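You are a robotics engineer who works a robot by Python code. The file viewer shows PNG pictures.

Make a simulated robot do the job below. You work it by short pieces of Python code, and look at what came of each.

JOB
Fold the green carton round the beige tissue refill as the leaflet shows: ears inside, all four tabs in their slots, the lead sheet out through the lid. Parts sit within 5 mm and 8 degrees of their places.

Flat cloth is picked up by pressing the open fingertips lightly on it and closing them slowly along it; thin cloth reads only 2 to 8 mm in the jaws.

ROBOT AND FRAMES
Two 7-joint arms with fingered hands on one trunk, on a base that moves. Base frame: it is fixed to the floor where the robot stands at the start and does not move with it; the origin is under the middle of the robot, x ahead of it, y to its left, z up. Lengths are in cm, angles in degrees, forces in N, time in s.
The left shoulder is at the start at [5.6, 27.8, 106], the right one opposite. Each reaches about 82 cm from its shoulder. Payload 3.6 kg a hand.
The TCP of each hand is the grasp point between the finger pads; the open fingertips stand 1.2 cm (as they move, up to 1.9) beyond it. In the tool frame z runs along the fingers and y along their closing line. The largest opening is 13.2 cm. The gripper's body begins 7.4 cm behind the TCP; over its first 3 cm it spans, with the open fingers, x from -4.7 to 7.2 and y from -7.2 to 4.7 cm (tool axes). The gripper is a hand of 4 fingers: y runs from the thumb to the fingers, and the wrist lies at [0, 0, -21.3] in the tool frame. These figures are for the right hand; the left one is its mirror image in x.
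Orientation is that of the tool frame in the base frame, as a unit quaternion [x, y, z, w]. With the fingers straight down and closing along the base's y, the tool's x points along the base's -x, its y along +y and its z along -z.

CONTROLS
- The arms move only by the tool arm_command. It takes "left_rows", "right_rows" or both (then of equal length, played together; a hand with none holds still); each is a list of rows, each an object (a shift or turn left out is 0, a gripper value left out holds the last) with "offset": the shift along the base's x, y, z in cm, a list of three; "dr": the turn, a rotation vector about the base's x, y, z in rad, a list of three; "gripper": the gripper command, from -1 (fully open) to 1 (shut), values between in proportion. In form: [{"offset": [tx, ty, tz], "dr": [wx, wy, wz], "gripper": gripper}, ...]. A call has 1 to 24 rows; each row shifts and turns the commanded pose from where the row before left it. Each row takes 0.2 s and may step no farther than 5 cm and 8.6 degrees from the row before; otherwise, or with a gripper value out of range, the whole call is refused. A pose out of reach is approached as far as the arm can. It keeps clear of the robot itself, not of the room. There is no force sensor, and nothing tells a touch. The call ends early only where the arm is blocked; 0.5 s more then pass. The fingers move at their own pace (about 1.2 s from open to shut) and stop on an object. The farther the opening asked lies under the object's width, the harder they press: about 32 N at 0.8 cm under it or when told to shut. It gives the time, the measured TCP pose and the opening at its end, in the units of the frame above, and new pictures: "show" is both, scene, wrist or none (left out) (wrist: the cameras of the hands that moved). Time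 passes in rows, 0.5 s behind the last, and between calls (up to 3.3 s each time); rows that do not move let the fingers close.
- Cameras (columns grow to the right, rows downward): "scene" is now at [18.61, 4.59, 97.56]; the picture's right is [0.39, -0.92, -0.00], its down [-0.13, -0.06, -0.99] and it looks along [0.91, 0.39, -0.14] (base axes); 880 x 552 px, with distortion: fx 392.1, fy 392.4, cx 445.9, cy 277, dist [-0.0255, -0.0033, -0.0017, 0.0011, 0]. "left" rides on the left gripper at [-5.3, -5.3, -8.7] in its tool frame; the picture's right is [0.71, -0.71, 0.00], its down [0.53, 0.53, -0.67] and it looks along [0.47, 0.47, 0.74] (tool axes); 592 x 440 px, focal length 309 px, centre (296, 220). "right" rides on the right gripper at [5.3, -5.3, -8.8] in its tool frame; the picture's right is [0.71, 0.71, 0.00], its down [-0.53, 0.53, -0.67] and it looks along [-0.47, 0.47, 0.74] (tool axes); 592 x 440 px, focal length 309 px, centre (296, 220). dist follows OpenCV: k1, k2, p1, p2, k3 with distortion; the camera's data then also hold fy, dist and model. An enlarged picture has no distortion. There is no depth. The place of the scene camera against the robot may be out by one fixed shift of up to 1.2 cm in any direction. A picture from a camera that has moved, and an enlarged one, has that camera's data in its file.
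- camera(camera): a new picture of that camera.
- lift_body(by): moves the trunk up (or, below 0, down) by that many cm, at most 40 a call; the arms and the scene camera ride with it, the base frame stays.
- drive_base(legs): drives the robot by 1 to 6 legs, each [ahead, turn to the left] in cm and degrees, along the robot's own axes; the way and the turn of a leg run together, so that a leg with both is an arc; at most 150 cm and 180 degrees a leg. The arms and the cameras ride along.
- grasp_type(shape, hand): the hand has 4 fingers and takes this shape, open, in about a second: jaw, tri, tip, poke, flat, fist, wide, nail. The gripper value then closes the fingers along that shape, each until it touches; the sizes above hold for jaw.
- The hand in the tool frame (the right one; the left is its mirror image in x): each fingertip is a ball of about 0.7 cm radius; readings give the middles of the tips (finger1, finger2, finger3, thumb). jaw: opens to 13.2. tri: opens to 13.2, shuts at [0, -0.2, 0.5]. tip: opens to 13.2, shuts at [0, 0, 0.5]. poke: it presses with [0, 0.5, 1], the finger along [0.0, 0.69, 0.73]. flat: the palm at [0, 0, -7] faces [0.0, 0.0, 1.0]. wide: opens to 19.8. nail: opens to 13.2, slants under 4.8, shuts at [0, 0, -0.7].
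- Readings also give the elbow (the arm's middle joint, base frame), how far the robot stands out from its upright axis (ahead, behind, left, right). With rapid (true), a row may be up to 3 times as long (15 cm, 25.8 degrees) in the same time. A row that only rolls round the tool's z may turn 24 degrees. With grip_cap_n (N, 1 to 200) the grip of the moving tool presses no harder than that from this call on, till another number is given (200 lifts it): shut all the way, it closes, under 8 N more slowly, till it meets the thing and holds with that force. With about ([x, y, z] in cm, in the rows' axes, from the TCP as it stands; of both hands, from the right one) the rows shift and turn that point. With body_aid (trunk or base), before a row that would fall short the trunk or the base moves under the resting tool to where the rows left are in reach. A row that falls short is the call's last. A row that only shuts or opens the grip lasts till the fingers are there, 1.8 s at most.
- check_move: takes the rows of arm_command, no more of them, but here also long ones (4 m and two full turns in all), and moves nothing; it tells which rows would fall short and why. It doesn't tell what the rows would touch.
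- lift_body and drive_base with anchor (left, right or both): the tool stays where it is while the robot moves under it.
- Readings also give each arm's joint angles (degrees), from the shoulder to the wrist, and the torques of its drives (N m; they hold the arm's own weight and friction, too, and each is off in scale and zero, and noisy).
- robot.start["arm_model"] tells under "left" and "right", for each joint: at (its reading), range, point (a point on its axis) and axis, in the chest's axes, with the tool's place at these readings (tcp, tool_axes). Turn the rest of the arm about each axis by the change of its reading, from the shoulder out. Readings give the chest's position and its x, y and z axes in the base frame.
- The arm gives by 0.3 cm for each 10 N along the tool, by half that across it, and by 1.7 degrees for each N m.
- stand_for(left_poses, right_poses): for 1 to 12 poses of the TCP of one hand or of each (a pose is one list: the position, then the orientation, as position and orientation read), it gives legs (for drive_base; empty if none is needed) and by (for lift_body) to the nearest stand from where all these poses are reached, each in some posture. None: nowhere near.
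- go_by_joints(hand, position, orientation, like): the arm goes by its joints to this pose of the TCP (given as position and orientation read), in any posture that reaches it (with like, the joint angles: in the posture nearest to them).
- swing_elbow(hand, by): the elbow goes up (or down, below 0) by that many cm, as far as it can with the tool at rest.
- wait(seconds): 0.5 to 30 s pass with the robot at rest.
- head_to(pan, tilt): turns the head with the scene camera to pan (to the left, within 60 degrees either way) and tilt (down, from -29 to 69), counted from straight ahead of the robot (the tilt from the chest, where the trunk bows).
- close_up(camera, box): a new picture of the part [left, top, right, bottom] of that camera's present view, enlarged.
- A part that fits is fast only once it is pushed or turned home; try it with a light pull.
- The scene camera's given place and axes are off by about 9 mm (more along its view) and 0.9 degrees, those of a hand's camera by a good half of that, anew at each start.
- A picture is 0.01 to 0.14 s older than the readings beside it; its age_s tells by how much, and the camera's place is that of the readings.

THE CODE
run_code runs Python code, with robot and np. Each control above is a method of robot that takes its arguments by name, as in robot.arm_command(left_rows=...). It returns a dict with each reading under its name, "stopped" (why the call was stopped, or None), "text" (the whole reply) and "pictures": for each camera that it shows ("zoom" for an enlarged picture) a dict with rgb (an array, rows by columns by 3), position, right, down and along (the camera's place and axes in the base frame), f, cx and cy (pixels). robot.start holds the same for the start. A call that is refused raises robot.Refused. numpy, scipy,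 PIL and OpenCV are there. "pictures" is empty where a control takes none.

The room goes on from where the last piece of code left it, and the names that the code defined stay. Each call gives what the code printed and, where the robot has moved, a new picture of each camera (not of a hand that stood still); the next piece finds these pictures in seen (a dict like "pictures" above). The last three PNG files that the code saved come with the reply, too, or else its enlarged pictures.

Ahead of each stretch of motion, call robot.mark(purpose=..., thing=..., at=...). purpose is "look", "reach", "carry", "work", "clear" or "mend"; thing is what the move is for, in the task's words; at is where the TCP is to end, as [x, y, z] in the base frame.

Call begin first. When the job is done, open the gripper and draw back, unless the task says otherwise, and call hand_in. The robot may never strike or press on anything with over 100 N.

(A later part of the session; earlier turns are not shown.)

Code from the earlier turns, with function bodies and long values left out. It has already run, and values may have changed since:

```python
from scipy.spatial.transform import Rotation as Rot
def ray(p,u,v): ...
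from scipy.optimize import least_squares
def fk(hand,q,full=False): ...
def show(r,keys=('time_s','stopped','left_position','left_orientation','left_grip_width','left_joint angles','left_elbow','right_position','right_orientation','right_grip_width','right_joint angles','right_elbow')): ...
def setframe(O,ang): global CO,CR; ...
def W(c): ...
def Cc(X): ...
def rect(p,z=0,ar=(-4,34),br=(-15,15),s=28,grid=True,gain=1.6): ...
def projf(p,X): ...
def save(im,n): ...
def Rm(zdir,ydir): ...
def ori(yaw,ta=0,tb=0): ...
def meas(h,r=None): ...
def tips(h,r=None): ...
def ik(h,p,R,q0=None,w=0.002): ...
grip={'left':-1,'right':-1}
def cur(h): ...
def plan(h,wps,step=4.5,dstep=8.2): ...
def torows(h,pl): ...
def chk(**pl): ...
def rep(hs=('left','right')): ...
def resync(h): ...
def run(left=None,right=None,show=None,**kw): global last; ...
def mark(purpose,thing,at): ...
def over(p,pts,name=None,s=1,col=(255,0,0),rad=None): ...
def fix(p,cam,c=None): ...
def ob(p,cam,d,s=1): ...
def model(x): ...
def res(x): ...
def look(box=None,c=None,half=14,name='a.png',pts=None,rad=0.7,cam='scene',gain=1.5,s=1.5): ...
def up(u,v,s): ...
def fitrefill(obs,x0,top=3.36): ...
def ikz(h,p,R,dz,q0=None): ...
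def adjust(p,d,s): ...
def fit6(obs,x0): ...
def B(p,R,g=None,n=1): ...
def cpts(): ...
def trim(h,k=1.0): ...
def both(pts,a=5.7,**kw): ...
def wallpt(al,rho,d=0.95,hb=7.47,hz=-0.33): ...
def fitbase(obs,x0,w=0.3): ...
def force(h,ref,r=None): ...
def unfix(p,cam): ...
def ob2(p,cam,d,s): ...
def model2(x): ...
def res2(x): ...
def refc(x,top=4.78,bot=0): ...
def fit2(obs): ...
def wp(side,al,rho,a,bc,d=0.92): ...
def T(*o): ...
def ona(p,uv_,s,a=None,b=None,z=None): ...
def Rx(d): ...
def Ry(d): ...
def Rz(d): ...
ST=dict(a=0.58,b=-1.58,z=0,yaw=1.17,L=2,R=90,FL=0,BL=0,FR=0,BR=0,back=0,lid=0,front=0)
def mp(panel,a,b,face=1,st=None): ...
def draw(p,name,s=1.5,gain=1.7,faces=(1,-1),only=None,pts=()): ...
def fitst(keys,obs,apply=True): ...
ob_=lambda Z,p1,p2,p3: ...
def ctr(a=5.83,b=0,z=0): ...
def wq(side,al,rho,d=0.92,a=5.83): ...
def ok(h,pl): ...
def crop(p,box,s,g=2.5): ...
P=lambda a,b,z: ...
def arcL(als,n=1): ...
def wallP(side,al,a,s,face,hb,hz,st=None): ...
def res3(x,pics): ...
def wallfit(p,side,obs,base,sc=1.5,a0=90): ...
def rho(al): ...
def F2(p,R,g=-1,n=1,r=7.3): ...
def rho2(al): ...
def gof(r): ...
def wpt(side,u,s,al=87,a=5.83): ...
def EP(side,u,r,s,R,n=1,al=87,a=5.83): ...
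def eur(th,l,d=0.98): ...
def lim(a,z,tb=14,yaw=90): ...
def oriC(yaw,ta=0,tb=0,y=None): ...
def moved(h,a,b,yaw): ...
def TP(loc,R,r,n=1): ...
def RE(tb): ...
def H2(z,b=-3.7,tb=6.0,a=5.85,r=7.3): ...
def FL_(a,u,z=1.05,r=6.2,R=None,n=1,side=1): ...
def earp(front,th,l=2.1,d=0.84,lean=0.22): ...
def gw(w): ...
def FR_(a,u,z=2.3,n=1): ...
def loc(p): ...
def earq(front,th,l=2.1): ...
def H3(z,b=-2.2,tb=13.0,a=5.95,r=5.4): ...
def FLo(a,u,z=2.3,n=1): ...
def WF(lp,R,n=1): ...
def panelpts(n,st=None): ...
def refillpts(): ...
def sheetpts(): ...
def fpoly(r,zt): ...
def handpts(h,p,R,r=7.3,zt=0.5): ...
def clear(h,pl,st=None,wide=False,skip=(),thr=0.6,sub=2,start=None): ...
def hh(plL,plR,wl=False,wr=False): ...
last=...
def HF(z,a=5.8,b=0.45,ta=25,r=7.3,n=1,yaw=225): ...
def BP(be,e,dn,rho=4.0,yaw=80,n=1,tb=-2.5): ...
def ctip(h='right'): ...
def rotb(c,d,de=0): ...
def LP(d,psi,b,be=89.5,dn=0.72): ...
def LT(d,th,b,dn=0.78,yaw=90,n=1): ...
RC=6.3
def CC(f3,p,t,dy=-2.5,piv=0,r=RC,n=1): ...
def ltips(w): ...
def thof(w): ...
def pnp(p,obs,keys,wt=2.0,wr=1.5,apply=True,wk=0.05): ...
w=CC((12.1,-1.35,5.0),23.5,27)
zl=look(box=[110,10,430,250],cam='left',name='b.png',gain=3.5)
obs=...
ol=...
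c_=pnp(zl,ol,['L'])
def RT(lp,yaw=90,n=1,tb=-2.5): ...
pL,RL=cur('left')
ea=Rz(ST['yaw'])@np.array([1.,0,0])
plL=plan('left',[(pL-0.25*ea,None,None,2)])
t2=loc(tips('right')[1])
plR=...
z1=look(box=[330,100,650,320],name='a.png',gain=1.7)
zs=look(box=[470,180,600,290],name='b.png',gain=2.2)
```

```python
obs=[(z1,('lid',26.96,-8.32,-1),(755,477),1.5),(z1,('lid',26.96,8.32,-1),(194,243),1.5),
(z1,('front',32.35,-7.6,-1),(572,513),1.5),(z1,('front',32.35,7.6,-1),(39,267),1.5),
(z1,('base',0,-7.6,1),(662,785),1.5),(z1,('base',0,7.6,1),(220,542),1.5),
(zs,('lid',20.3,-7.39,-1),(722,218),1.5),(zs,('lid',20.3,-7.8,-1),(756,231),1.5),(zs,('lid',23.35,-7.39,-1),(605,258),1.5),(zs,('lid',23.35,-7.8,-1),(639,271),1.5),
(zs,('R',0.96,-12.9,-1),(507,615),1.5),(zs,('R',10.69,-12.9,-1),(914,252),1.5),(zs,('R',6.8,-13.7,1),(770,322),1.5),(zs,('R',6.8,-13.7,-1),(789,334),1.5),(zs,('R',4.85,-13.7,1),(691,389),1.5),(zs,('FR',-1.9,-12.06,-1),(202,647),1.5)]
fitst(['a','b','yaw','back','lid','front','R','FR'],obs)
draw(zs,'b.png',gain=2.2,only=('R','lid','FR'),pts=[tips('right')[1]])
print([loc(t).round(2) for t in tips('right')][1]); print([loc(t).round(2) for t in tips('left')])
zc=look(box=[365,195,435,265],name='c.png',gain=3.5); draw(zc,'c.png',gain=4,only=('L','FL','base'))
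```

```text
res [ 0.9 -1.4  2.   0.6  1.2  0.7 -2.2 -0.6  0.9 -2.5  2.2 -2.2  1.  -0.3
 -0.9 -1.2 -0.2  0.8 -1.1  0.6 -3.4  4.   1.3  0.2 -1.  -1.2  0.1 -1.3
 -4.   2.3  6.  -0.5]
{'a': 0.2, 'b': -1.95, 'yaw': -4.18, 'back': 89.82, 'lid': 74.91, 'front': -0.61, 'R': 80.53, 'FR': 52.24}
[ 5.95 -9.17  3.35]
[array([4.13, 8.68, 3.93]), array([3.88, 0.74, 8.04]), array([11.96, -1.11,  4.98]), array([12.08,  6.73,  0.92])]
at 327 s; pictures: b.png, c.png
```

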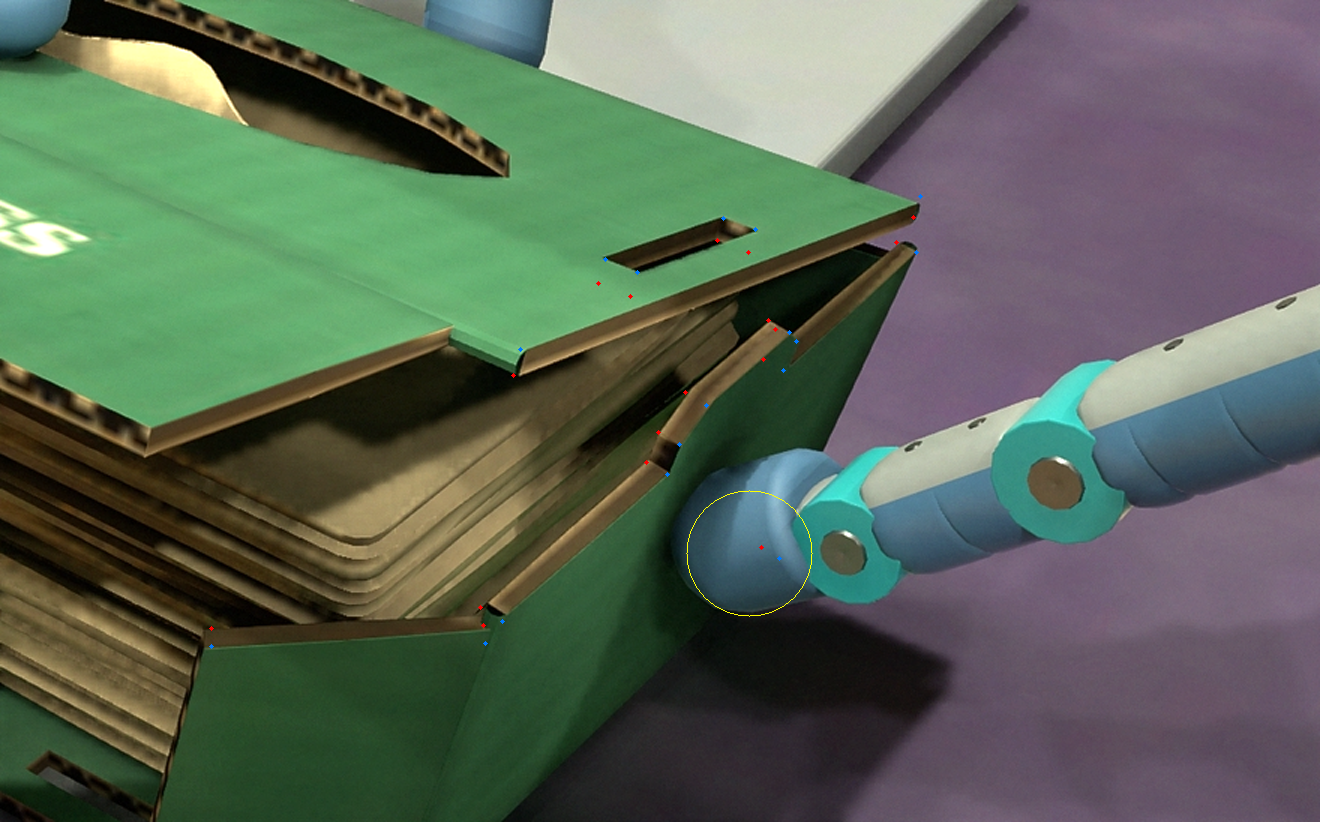

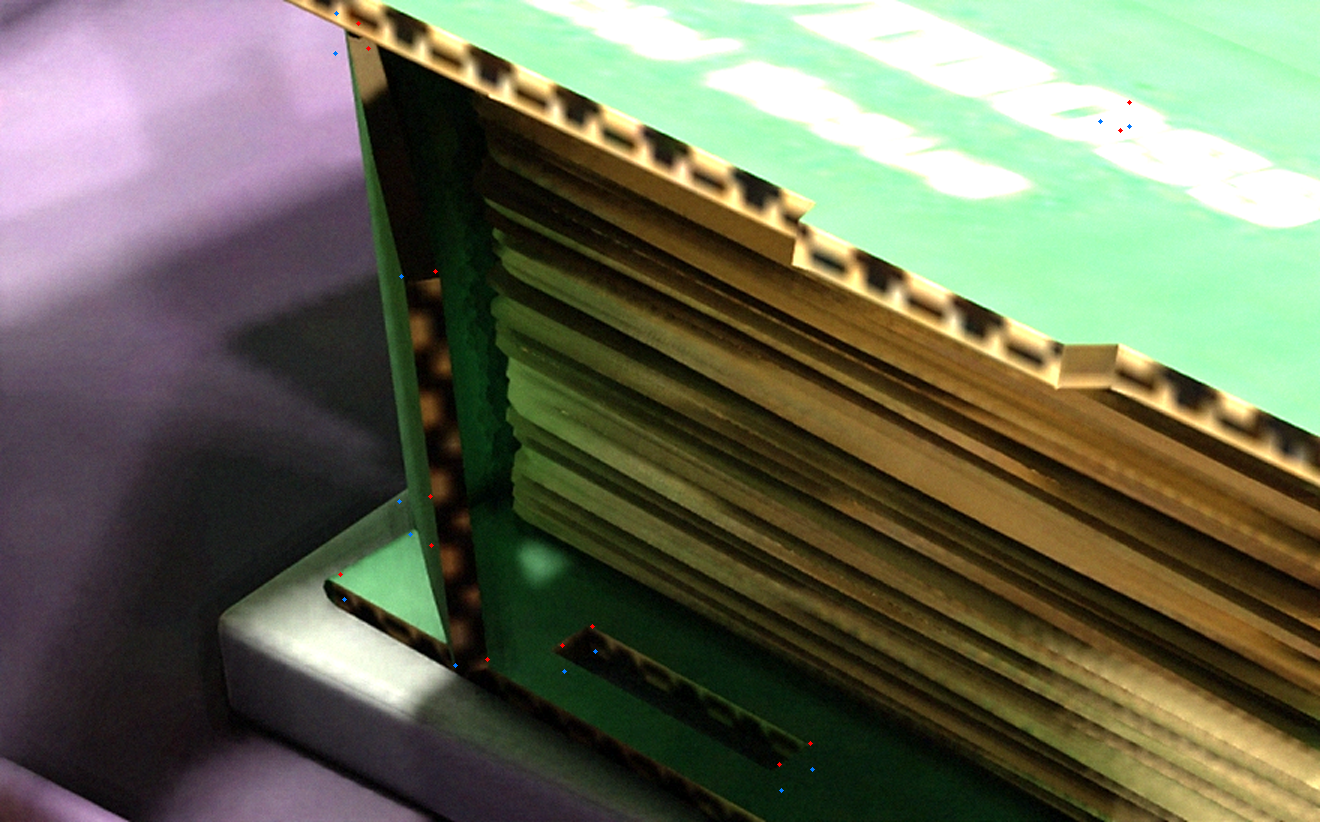

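```python
ST['L']=89.9
def axes(): Rc=Rz(ST['yaw']); return Rc[:,0],Rc[:,1]
ea,eb=axes()
def piv(w,deg,c=None,n=1,ax=None):
    "turn left-hand pose w about the b axis through its rear inner tip (lowers the front tips)"
    p,R=w[:2]; c=p+R@np.array([RC,0,0.5]) if c is None else c
    Q=Rot.from_rotvec(np.radians(-deg)*(axes()[1] if ax is None else ax)).as_matrix(); return (c+Q@(p-c),Q@R,None,n)
pR,RR=cur('right'); wL=cur('left')
plR=plan('right',[(pR+0.39*eb,None,None,3)])
w=piv(wL,7.5,n=5); print(ltips((w[0],w[1],grip['left'])))
plL=plan('left',[(None,None,None,5),w])
refL=last
mark('work','lid of the green carton',plL[-1][0])
run(left=plL,right=plR)
print(force('left',refL))
print([loc(t).round(2) for t in tips('right')][1]); print([loc(t).round(2) for t in tips('left')])
z1=look(box=[330,100,650,320],name='a.png',gain=1.7)
zs=look(box=[470,180,600,290],name='b.png',gain=2.2)
zl=look(box=[110,10,430,250],cam='left',name='c.png',gain=3.5)
```

```text
[[ 4.14  8.58  3.1 ]
 [ 3.34  0.65  7.08]
 [11.8  -1.24  5.  ]
 [12.59  6.69  1.02]]
left tcp [8.6  1.33 4.63] err [0.02 0.02 0.15] rot [-0.8   0.29  0.35] w 11.1 
   q [58.8, 38.5, -55.0, 55.6, -81.8, 94.5, 49.8] elbow [-12.36  16.18  27.92] tq [12.38, 4.33, 3.25, 1.38, -0.09, 0.33, -0.04]
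right tcp [  4.84 -21.33   2.11] err [0.04 0.02 0.16] rot [-0.07 -0.24 -0.2 ] w 19.66 
   q [77.8, 11.0, -84.6, 71.5, 79.4, -78.1, -3.4] elbow [ -1.9  -47.63  30.95] tq [13.85, 2.9, 5.29, 0.22, 0.02, 0.08, -0.03]
[1.7  0.5  3.97]
[ 6.1  -8.41  3.6 ]
[array([4.18, 8.6 , 3.19]), array([3.39, 0.67, 7.41]), array([11.81, -1.18,  5.27]), array([12.44,  6.64,  1.22])]
at 329 s; pictures: scene, right, left, a.png, b.png, c.png
```

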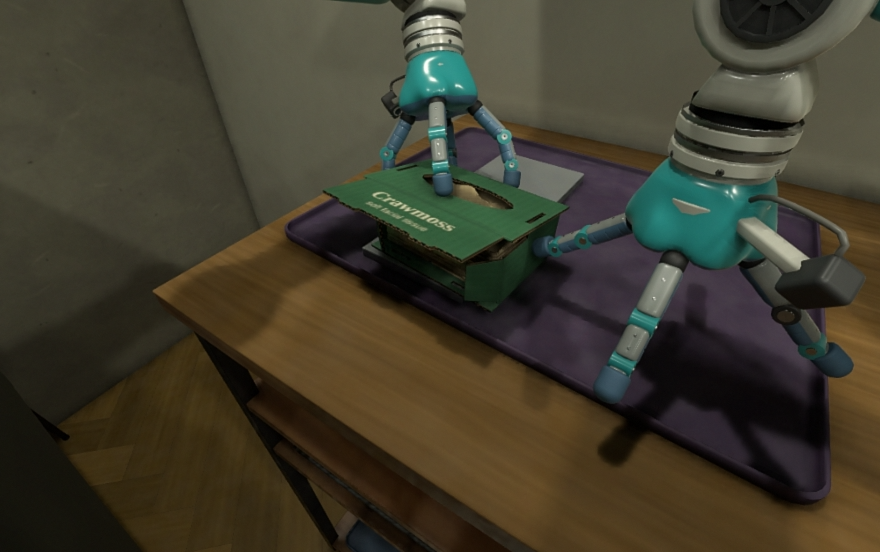

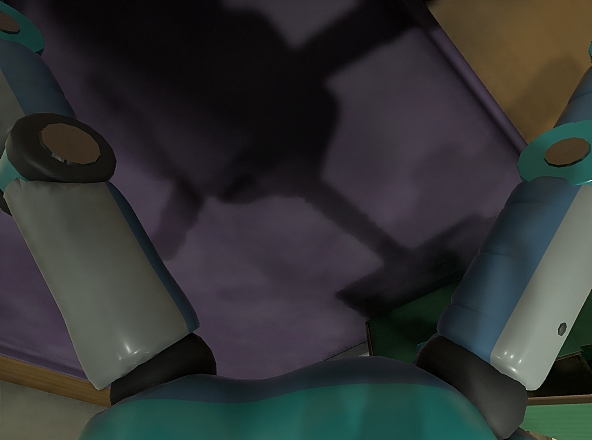

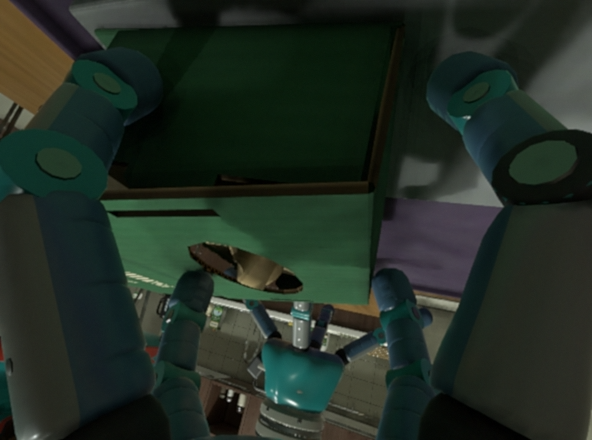

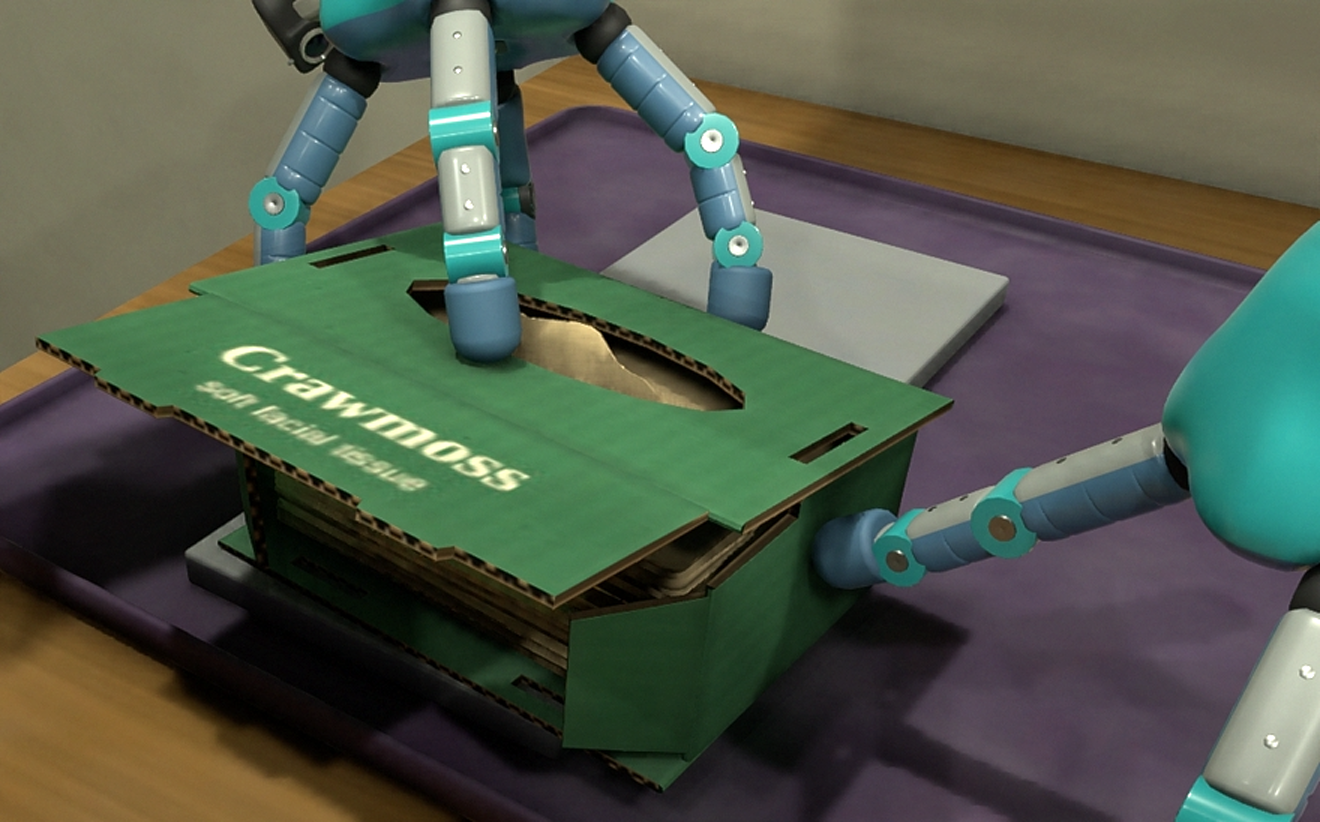

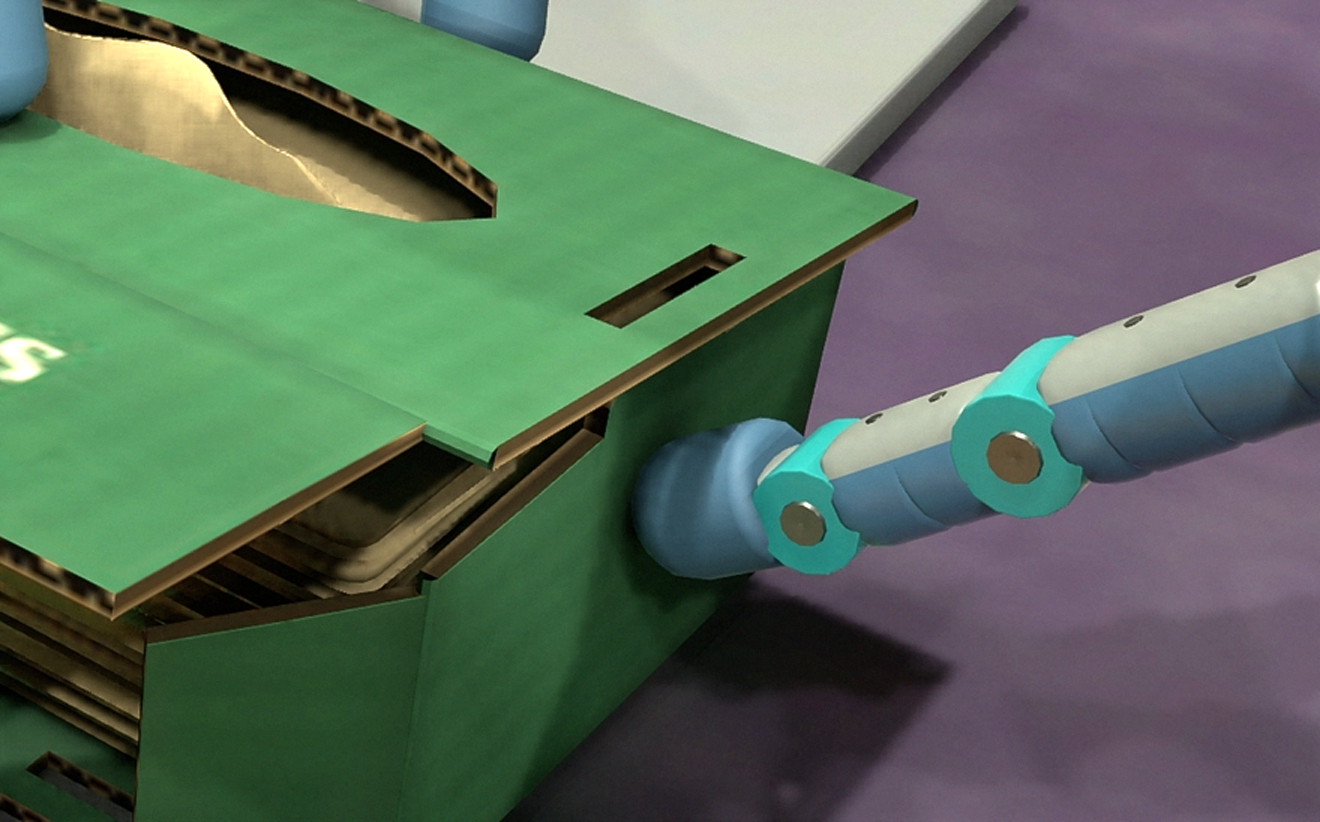

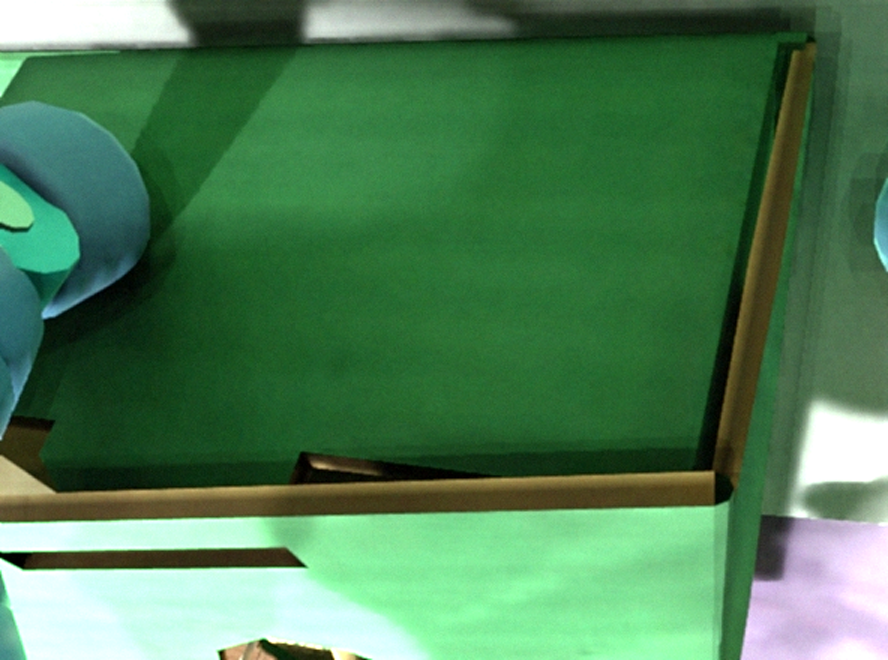

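```python
obs=[(z1,('lid',26.96,-8.32,-1),(744,524),1.5),(z1,('lid',26.96,8.32,-1),(189,287),1.5),
(z1,('front',32.35,-7.6,-1),(556,597),1.5),(z1,('front',32.35,7.6,-1),(36,338),1.5),
(z1,('base',0,-7.6,1),(661,785),1.5),(z1,('base',0,7.6,1),(220,542),1.5),
(zs,('lid',20.3,-7.39,-1),(711,244),1.5),(zs,('lid',20.3,-7.8,-1),(745,258),1.5),(zs,('lid',23.35,-7.39,-1),(585,314),1.5),(zs,('lid',23.35,-7.8,-1),(620,327),1.5),
(zs,('R',0.96,-12.9,-1),(440,578),1.5),(zs,('R',4.45,-12.9,-1),(604,437),1.5),(zs,('FR',-1.9,-12.06,-1),(146,644),1.5)]
fitst(['a','b','yaw','back','lid','front','R','FR'],obs)
za=look(box=[515,203,555,233],name='a.png',gain=3); draw(za,'a.png',gain=3,only=('R','lid'))
zb=look(box=[395,155,435,185],name='b.png',gain=3); draw(zb,'b.png',gain=3,only=('L','lid'))
zc=look(box=[365,195,435,265],name='c.png',gain=3.5); draw(zc,'c.png',gain=4,only=('L','FL','base'))
```

```text
res [-0.2 -1.6  2.6 -1.1  1.8 -0.  -0.8  0.4  1.1 -2.8  0.6 -1.5 -0.1  1.1
 -2.1 -0.5  1.1  0.8 -0.8  0.7 -3.8  2.7 -2.5  1.   5.4 -0.7]
{'a': 0.18, 'b': -1.94, 'yaw': -3.88, 'back': 89.56, 'lid': 80.99, 'front': 0.04, 'R': 89.64, 'FR': 51.01}
at 329 s; pictures: a.png, b.png, c.png
```

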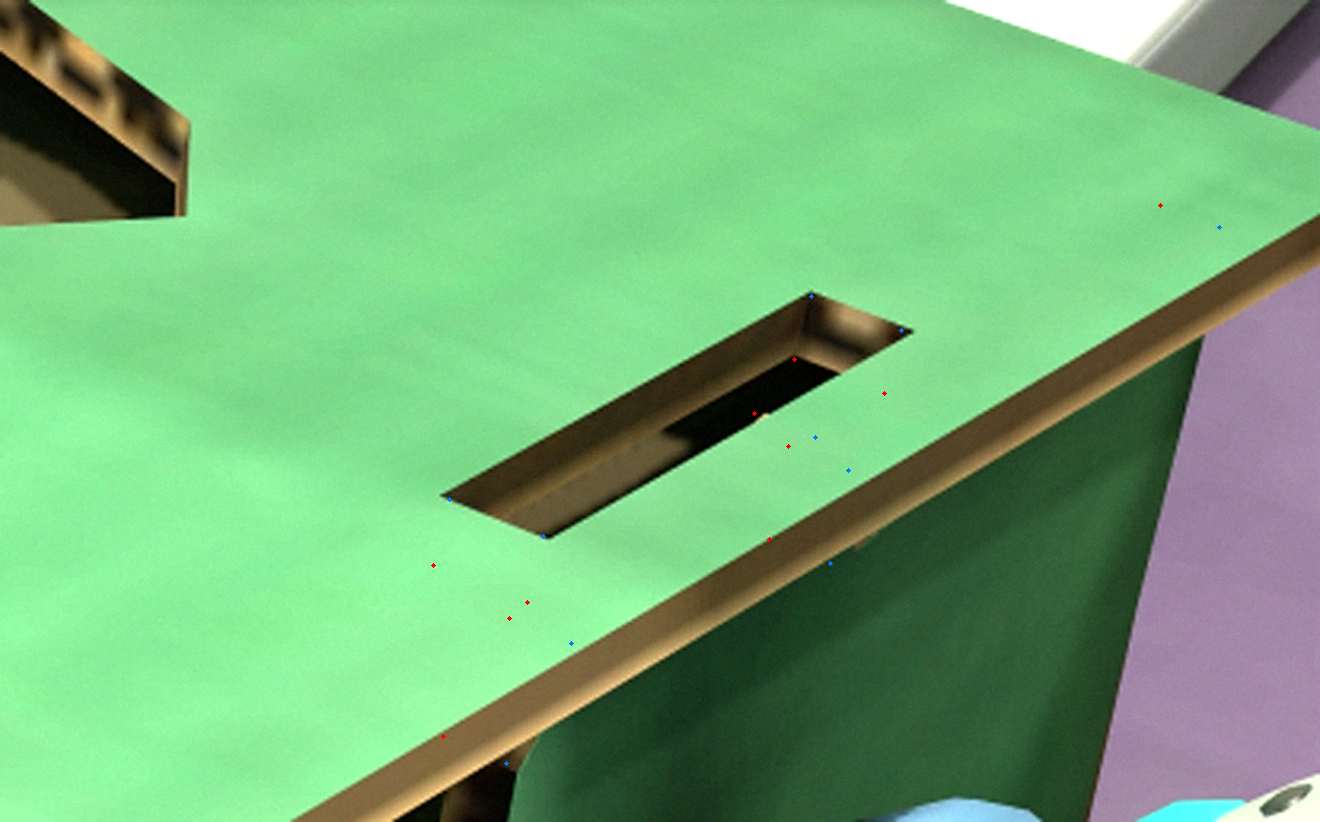

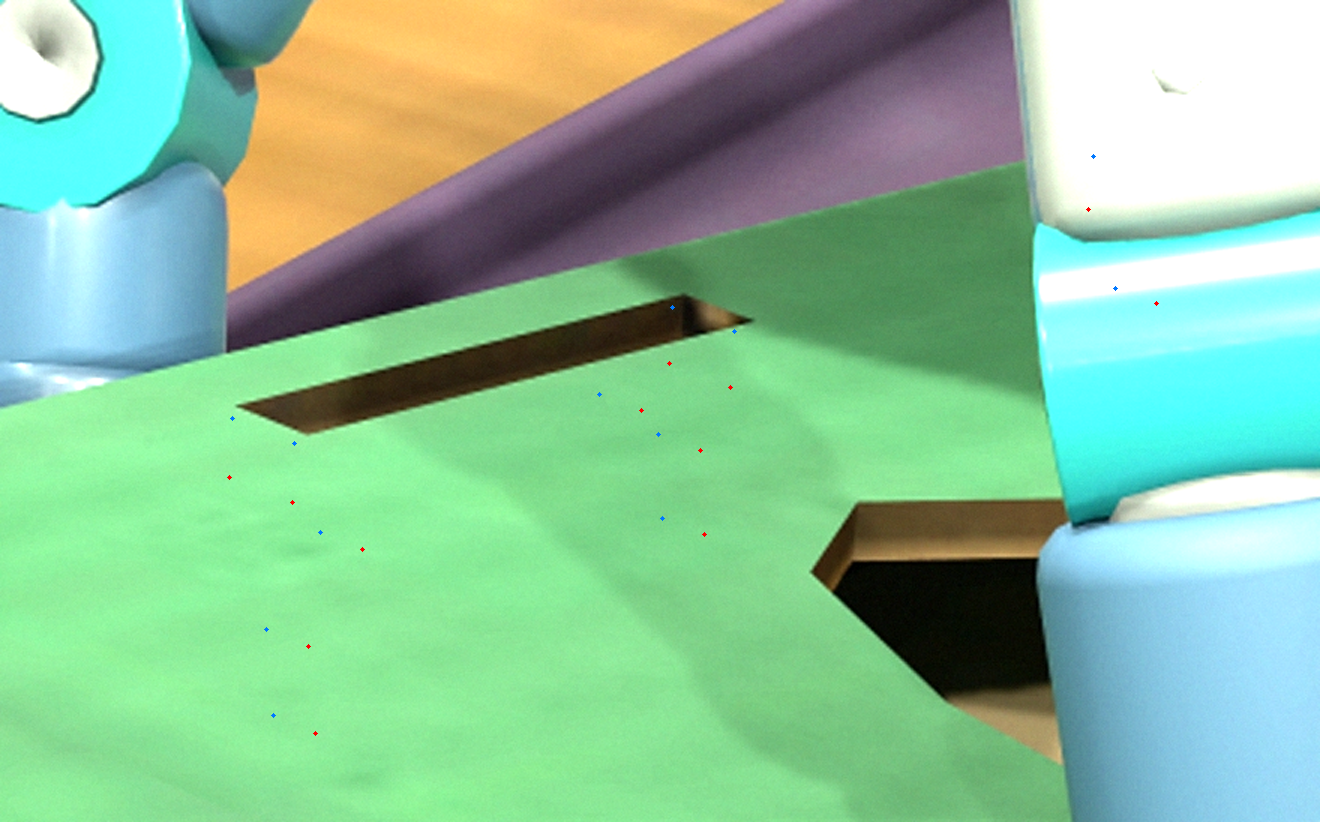

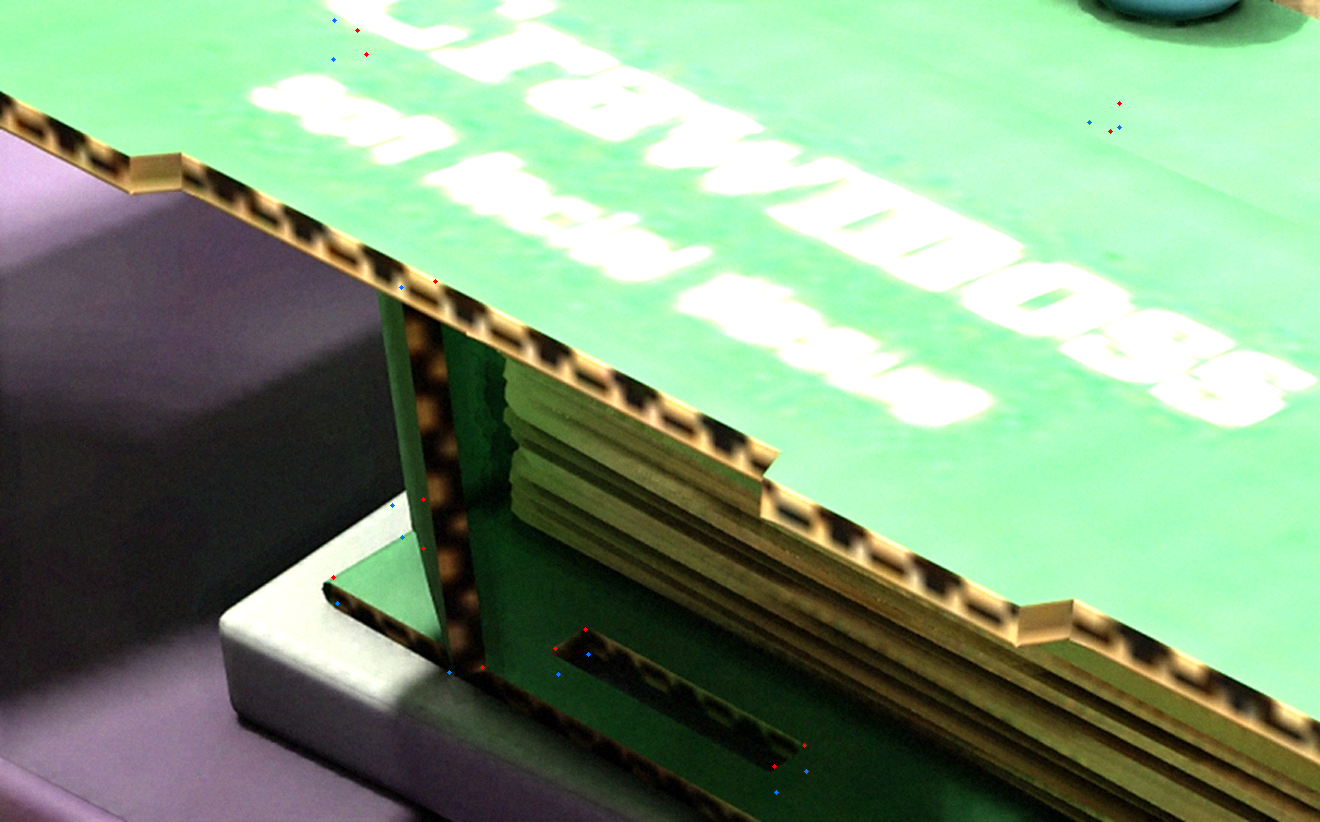

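```python
ea,eb=axes(); pR,RR=cur('right')
mark('work','right end wall tab into its lid slot',pR+0.08*eb)
run(right=plan('right',[(pR+0.08*eb,None,None,2)]))
print(force('left',refL))
print([loc(t).round(2) for t in tips('left')])
za=look(box=[515,203,555,233],name='a.png',gain=3); draw(za,'a.png',gain=3,only=('R','lid'))
zs=look(box=[470,180,600,290],name='b.png',gain=2.2)
```

```text
right tcp [  4.73 -21.38   2.06] err [-0.08 -0.1   0.11] rot [-0.07 -0.25 -0.42] w 19.66 
   q [77.7, 10.8, -84.6, 71.2, 79.4, -78.1, -3.5] elbow [ -2.28 -47.62  31.27] tq [14.33, 1.77, 5.53, 0.66, 0.14, 0.21, -0.01]
[0.77 0.2  4.47]
[array([4.22, 8.54, 3.22]), array([3.38, 0.65, 7.31]), array([11.81, -1.27,  5.32]), array([12.46,  6.53,  1.23])]
at 331 s; pictures: scene, a.png, b.png
```

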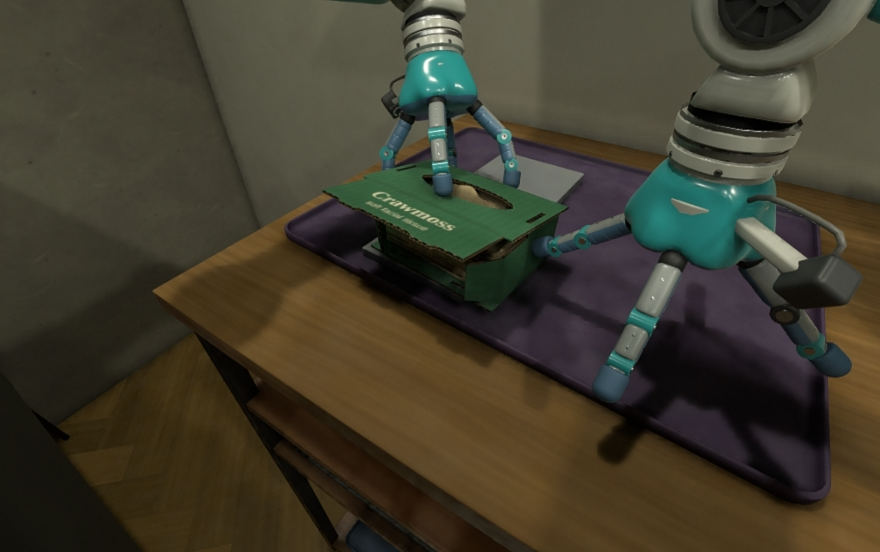

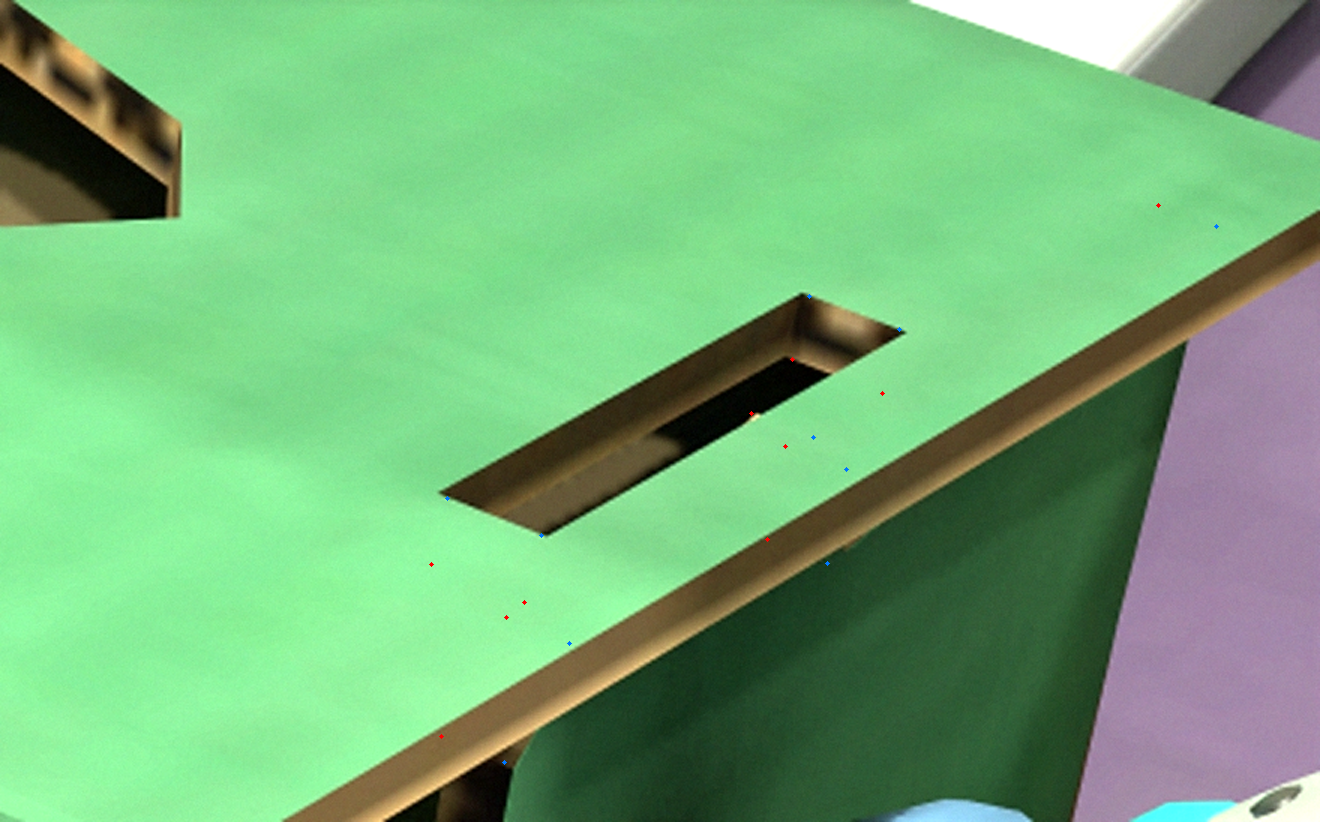

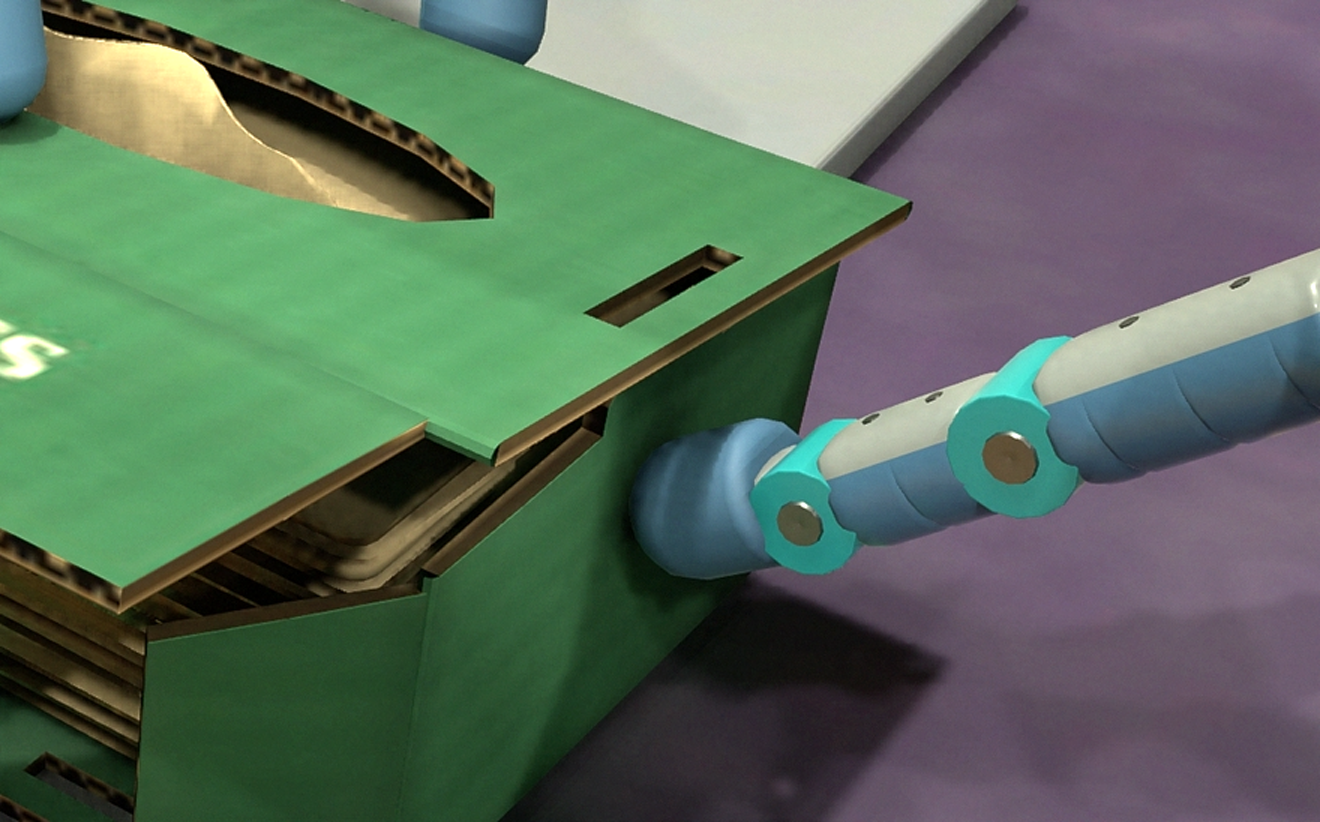

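```python
from scipy.ndimage import map_coordinates, gaussian_filter
def edge(p,uv0,uv1,s=1.5,w=4,sign=0,dbg=None,ch=None):
    "subpixel line through an edge between two picked points -> plane normal (frame axes)"
    im=p['rgb'].astype(float); g=gaussian_filter(np.log(im.sum(2)+12) if ch is None else np.log(im@np.array(ch)+6),0.8)
    A,Bp=np.array(up(*uv0,s)),np.array(up(*uv1,s)); t=(Bp-A)/np.linalg.norm(Bp-A); nn=np.array([-t[1],t[0]]); pts=[]
    ks=np.arange(-w,w+.01,0.1)
    for f in np.linspace(0,1,int(np.linalg.norm(Bp-A)/1.5)):
        c=A+(Bp-A)*f; X=c+ks[:,None]*nn; v=np.gradient(map_coordinates(g,[X[:,1],X[:,0]],order=3,prefilter=False)); v=np.abs(v) if sign==0 else sign*v
        j=v.argmax(); m=(v>0.6*v[j])&(abs(ks-ks[j])<1.6); pts.append((f*np.linalg.norm(Bp-A),(ks[m]*v[m]).sum()/v[m].sum()))
    pts=np.array(pts); r=least_squares(lambda x:x[0]+x[1]*pts[:,0]-pts[:,1],[0,0],loss='cauchy',f_scale=0.3)
    L_=pts[-1,0]; e0=A+r.x[0]*nn; e1=Bp+(r.x[0]+r.x[1]*L_)*nn
    n=np.cross(ray(p,*e0)[1]@CR,ray(p,*e1)[1]@CR); 
    return n/np.linalg.norm(n),float(np.median(abs(r.fun))),L_,(e0+.5)*s-.5,(e1+.5)*s-.5
zA=look(box=[350,150,590,320],name='a.png',gain=2.2)
zB=look(box=[440,205,580,315],name='b.png',gain=3.0)
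zC=look(box=[355,190,455,270],name='c.png',gain=3.5)
```

```text
at 331 s; pictures: a.png, b.png, c.png
```

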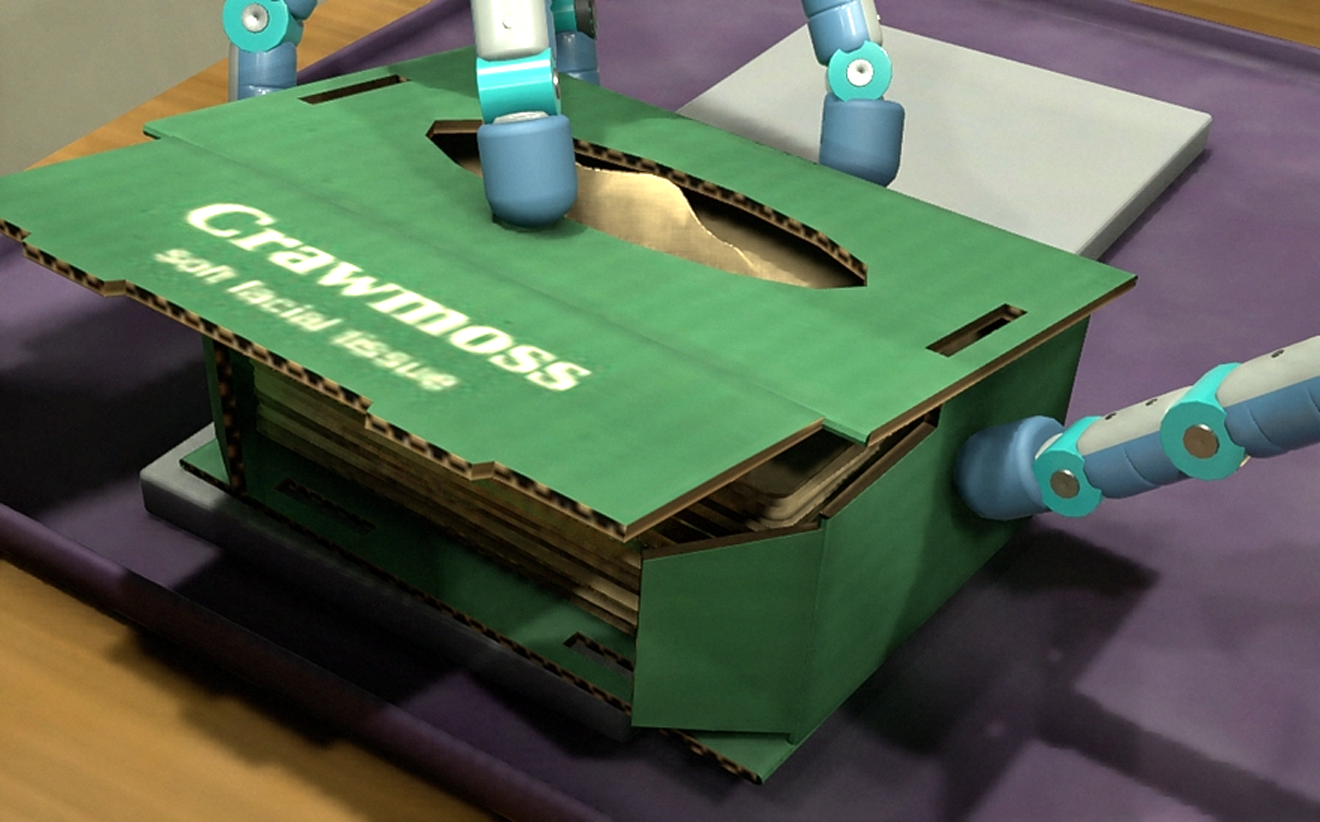

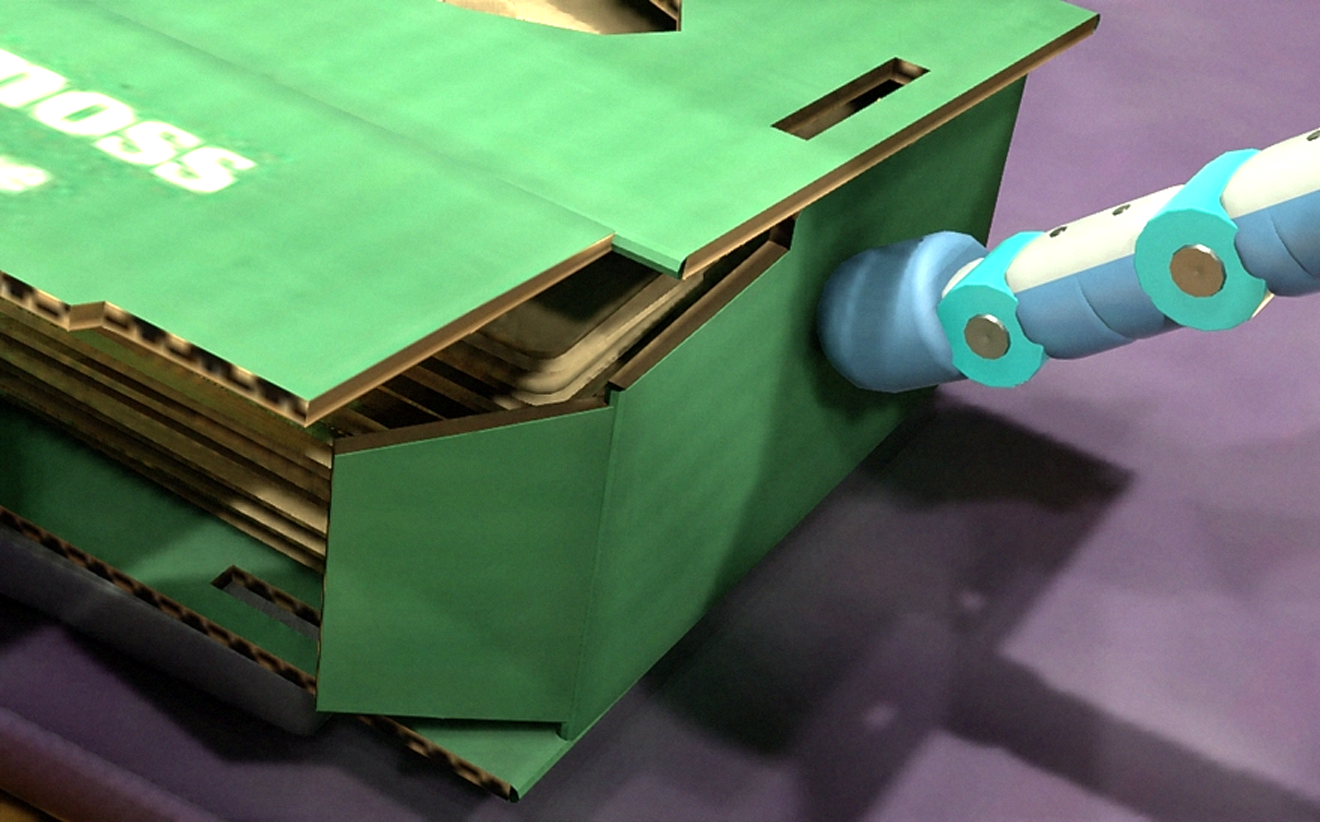

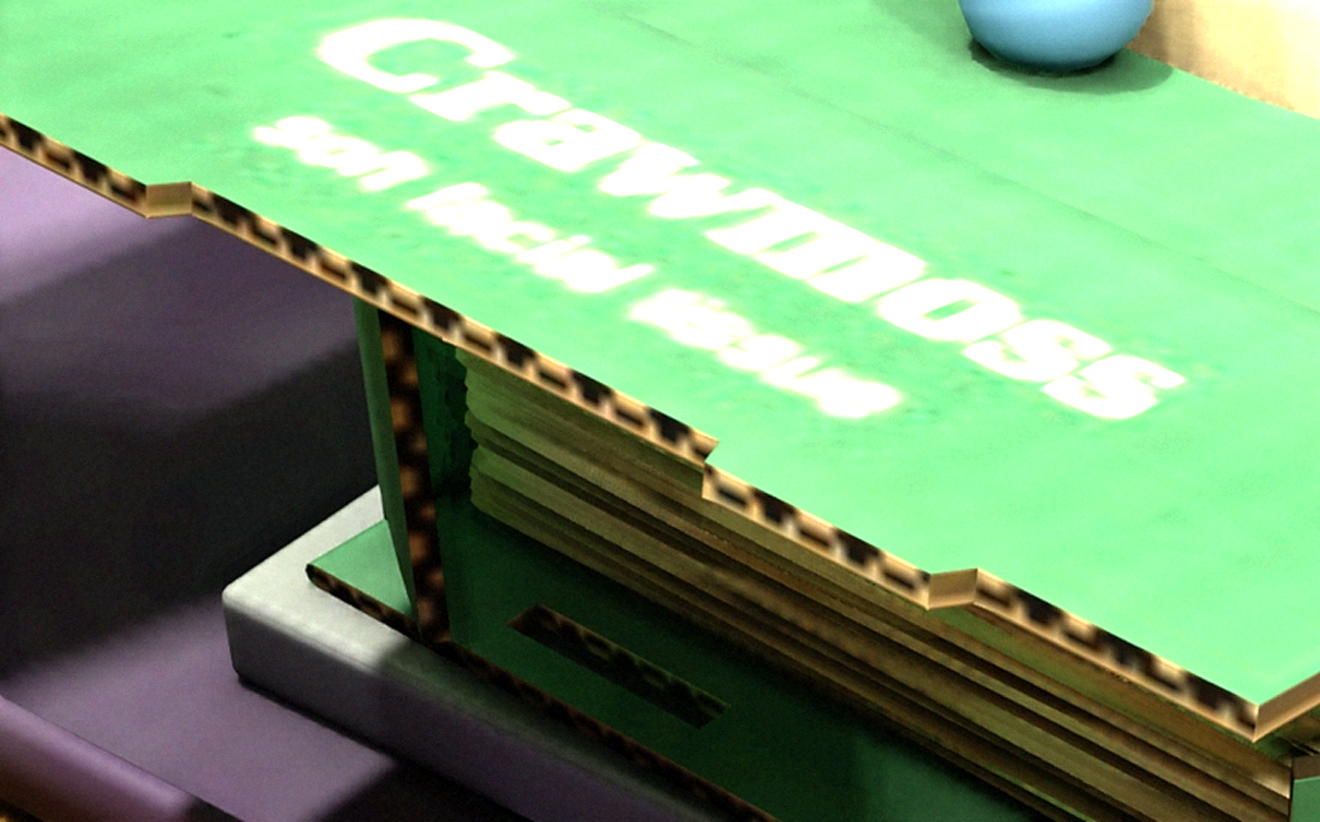

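```python
def gr(p,a,b,sign=0,w=4):
    q=dict(p); im=p['rgb'].astype(float); v=np.clip(im[...,1]-0.5*(im[...,0]+im[...,2]),0,255); q['rgb']=np.repeat(v[...,None],3,2); return edge(q,a,b,sign=sign,w=w)
E={'b':[gr(zA,(620,93),(1120,271)),gr(zA,(135,287),(360,397)),gr(zA,(505,468),(615,522))],
 'a':[gr(zB,(530,783),(890,440)),gr(zB,(632,384),(780,259))],
 'lid':[gr(zB,(695,256),(1085,23)),gr(zA,(160,119),(465,47))],
 'R':[gr(zB,(1022,88),(990,232)),gr(zB,(333,465),(318,700))],
 'L':[gr(zC,(356,308),(383,505)),gr(zC,(380,315),(414,590)),gr(zC,(414,335),(449,630))]}
for k,v in E.items(): print(k,[(round(e[1],2),round(e[2]),e[3].round(1),e[4].round(1)) for e in v])
def frame_fit(E,wr):
    def f(x):
        Q=Rz(x[2])@Rot.from_rotvec(np.radians([x[0],x[1],0])).as_matrix(); u=np.radians(x[3])
        d={'b':Q[:,1],'a':Q[:,0],'lid':Q@np.array([-np.cos(u),0,np.sin(u)])}
        return np.r_[[np.degrees(e[0]@d[k])*e[2]/200 for k in d for e in E[k]],wr*x[:2]]
    s=least_squares(f,[0,0,ST['yaw'],9]); print('frame',s.x.round(2),s.fun.round(2)); return Rz(s.x[2])@Rot.from_rotvec(np.radians([s.x[0],s.x[1],0])).as_matrix()
for wr in (10,0.1):
    Q=frame_fit(E,wr)
    for k,sg in(('R',-1),('L',1)):
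        print(k,[round(float(np.degrees(np.arctan2(-sg*(e[0]@Q[:,1]),e[0]@Q[:,2]))%180),2) for e in E[k]])
```

```text
b [(0.19, 354, array([620. ,  92.9]), array([1120.4,  269.8])), (0.13, 167, array([135.7, 285.6]), array([360.5, 395.9])), (0.15, 82, array([505.3, 467.3]), array([615.3, 521.4]))]
a [(0.23, 331, array([532.3, 785.4]), array([886.5, 436.3])), (0.12, 129, array([631.4, 383.3]), array([778.7, 257.4]))]
lid [(0.06, 303, array([693.1, 252.8]), array([1084.6,   22.3])), (0.13, 209, array([159.6, 117.4]), array([464.8,  46.2]))]
R [(0.07, 98, array([1022.1,   88. ]), array([987. , 231.3])), (0.24, 157, array([333.1, 465. ]), array([316. , 699.9]))]
L [(0.23, 133, array([353.3, 308.4]), array([380.6, 505.3])), (0.13, 185, array([378.4, 315.2]), array([415. , 589.9])), (0.19, 198, array([411.4, 335.3]), array([449.6, 629.9]))]
frame [ 0.   -0.   -3.75  9.93] [ 0.03  0.03  0.04  0.1  -0.2  -0.02  0.02  0.01 -0.  ]
R [88.88, 88.82]
L [89.36, 89.45, 89.27]
frame [ 0.1   0.2  -3.64  9.84] [-0.02  0.04  0.04  0.09 -0.19  0.02 -0.02  0.01  0.02]
R [89.05, 89.05]
L [89.02, 89.12, 88.94]
at 331 s; pictures: none, as the robot has not moved
```

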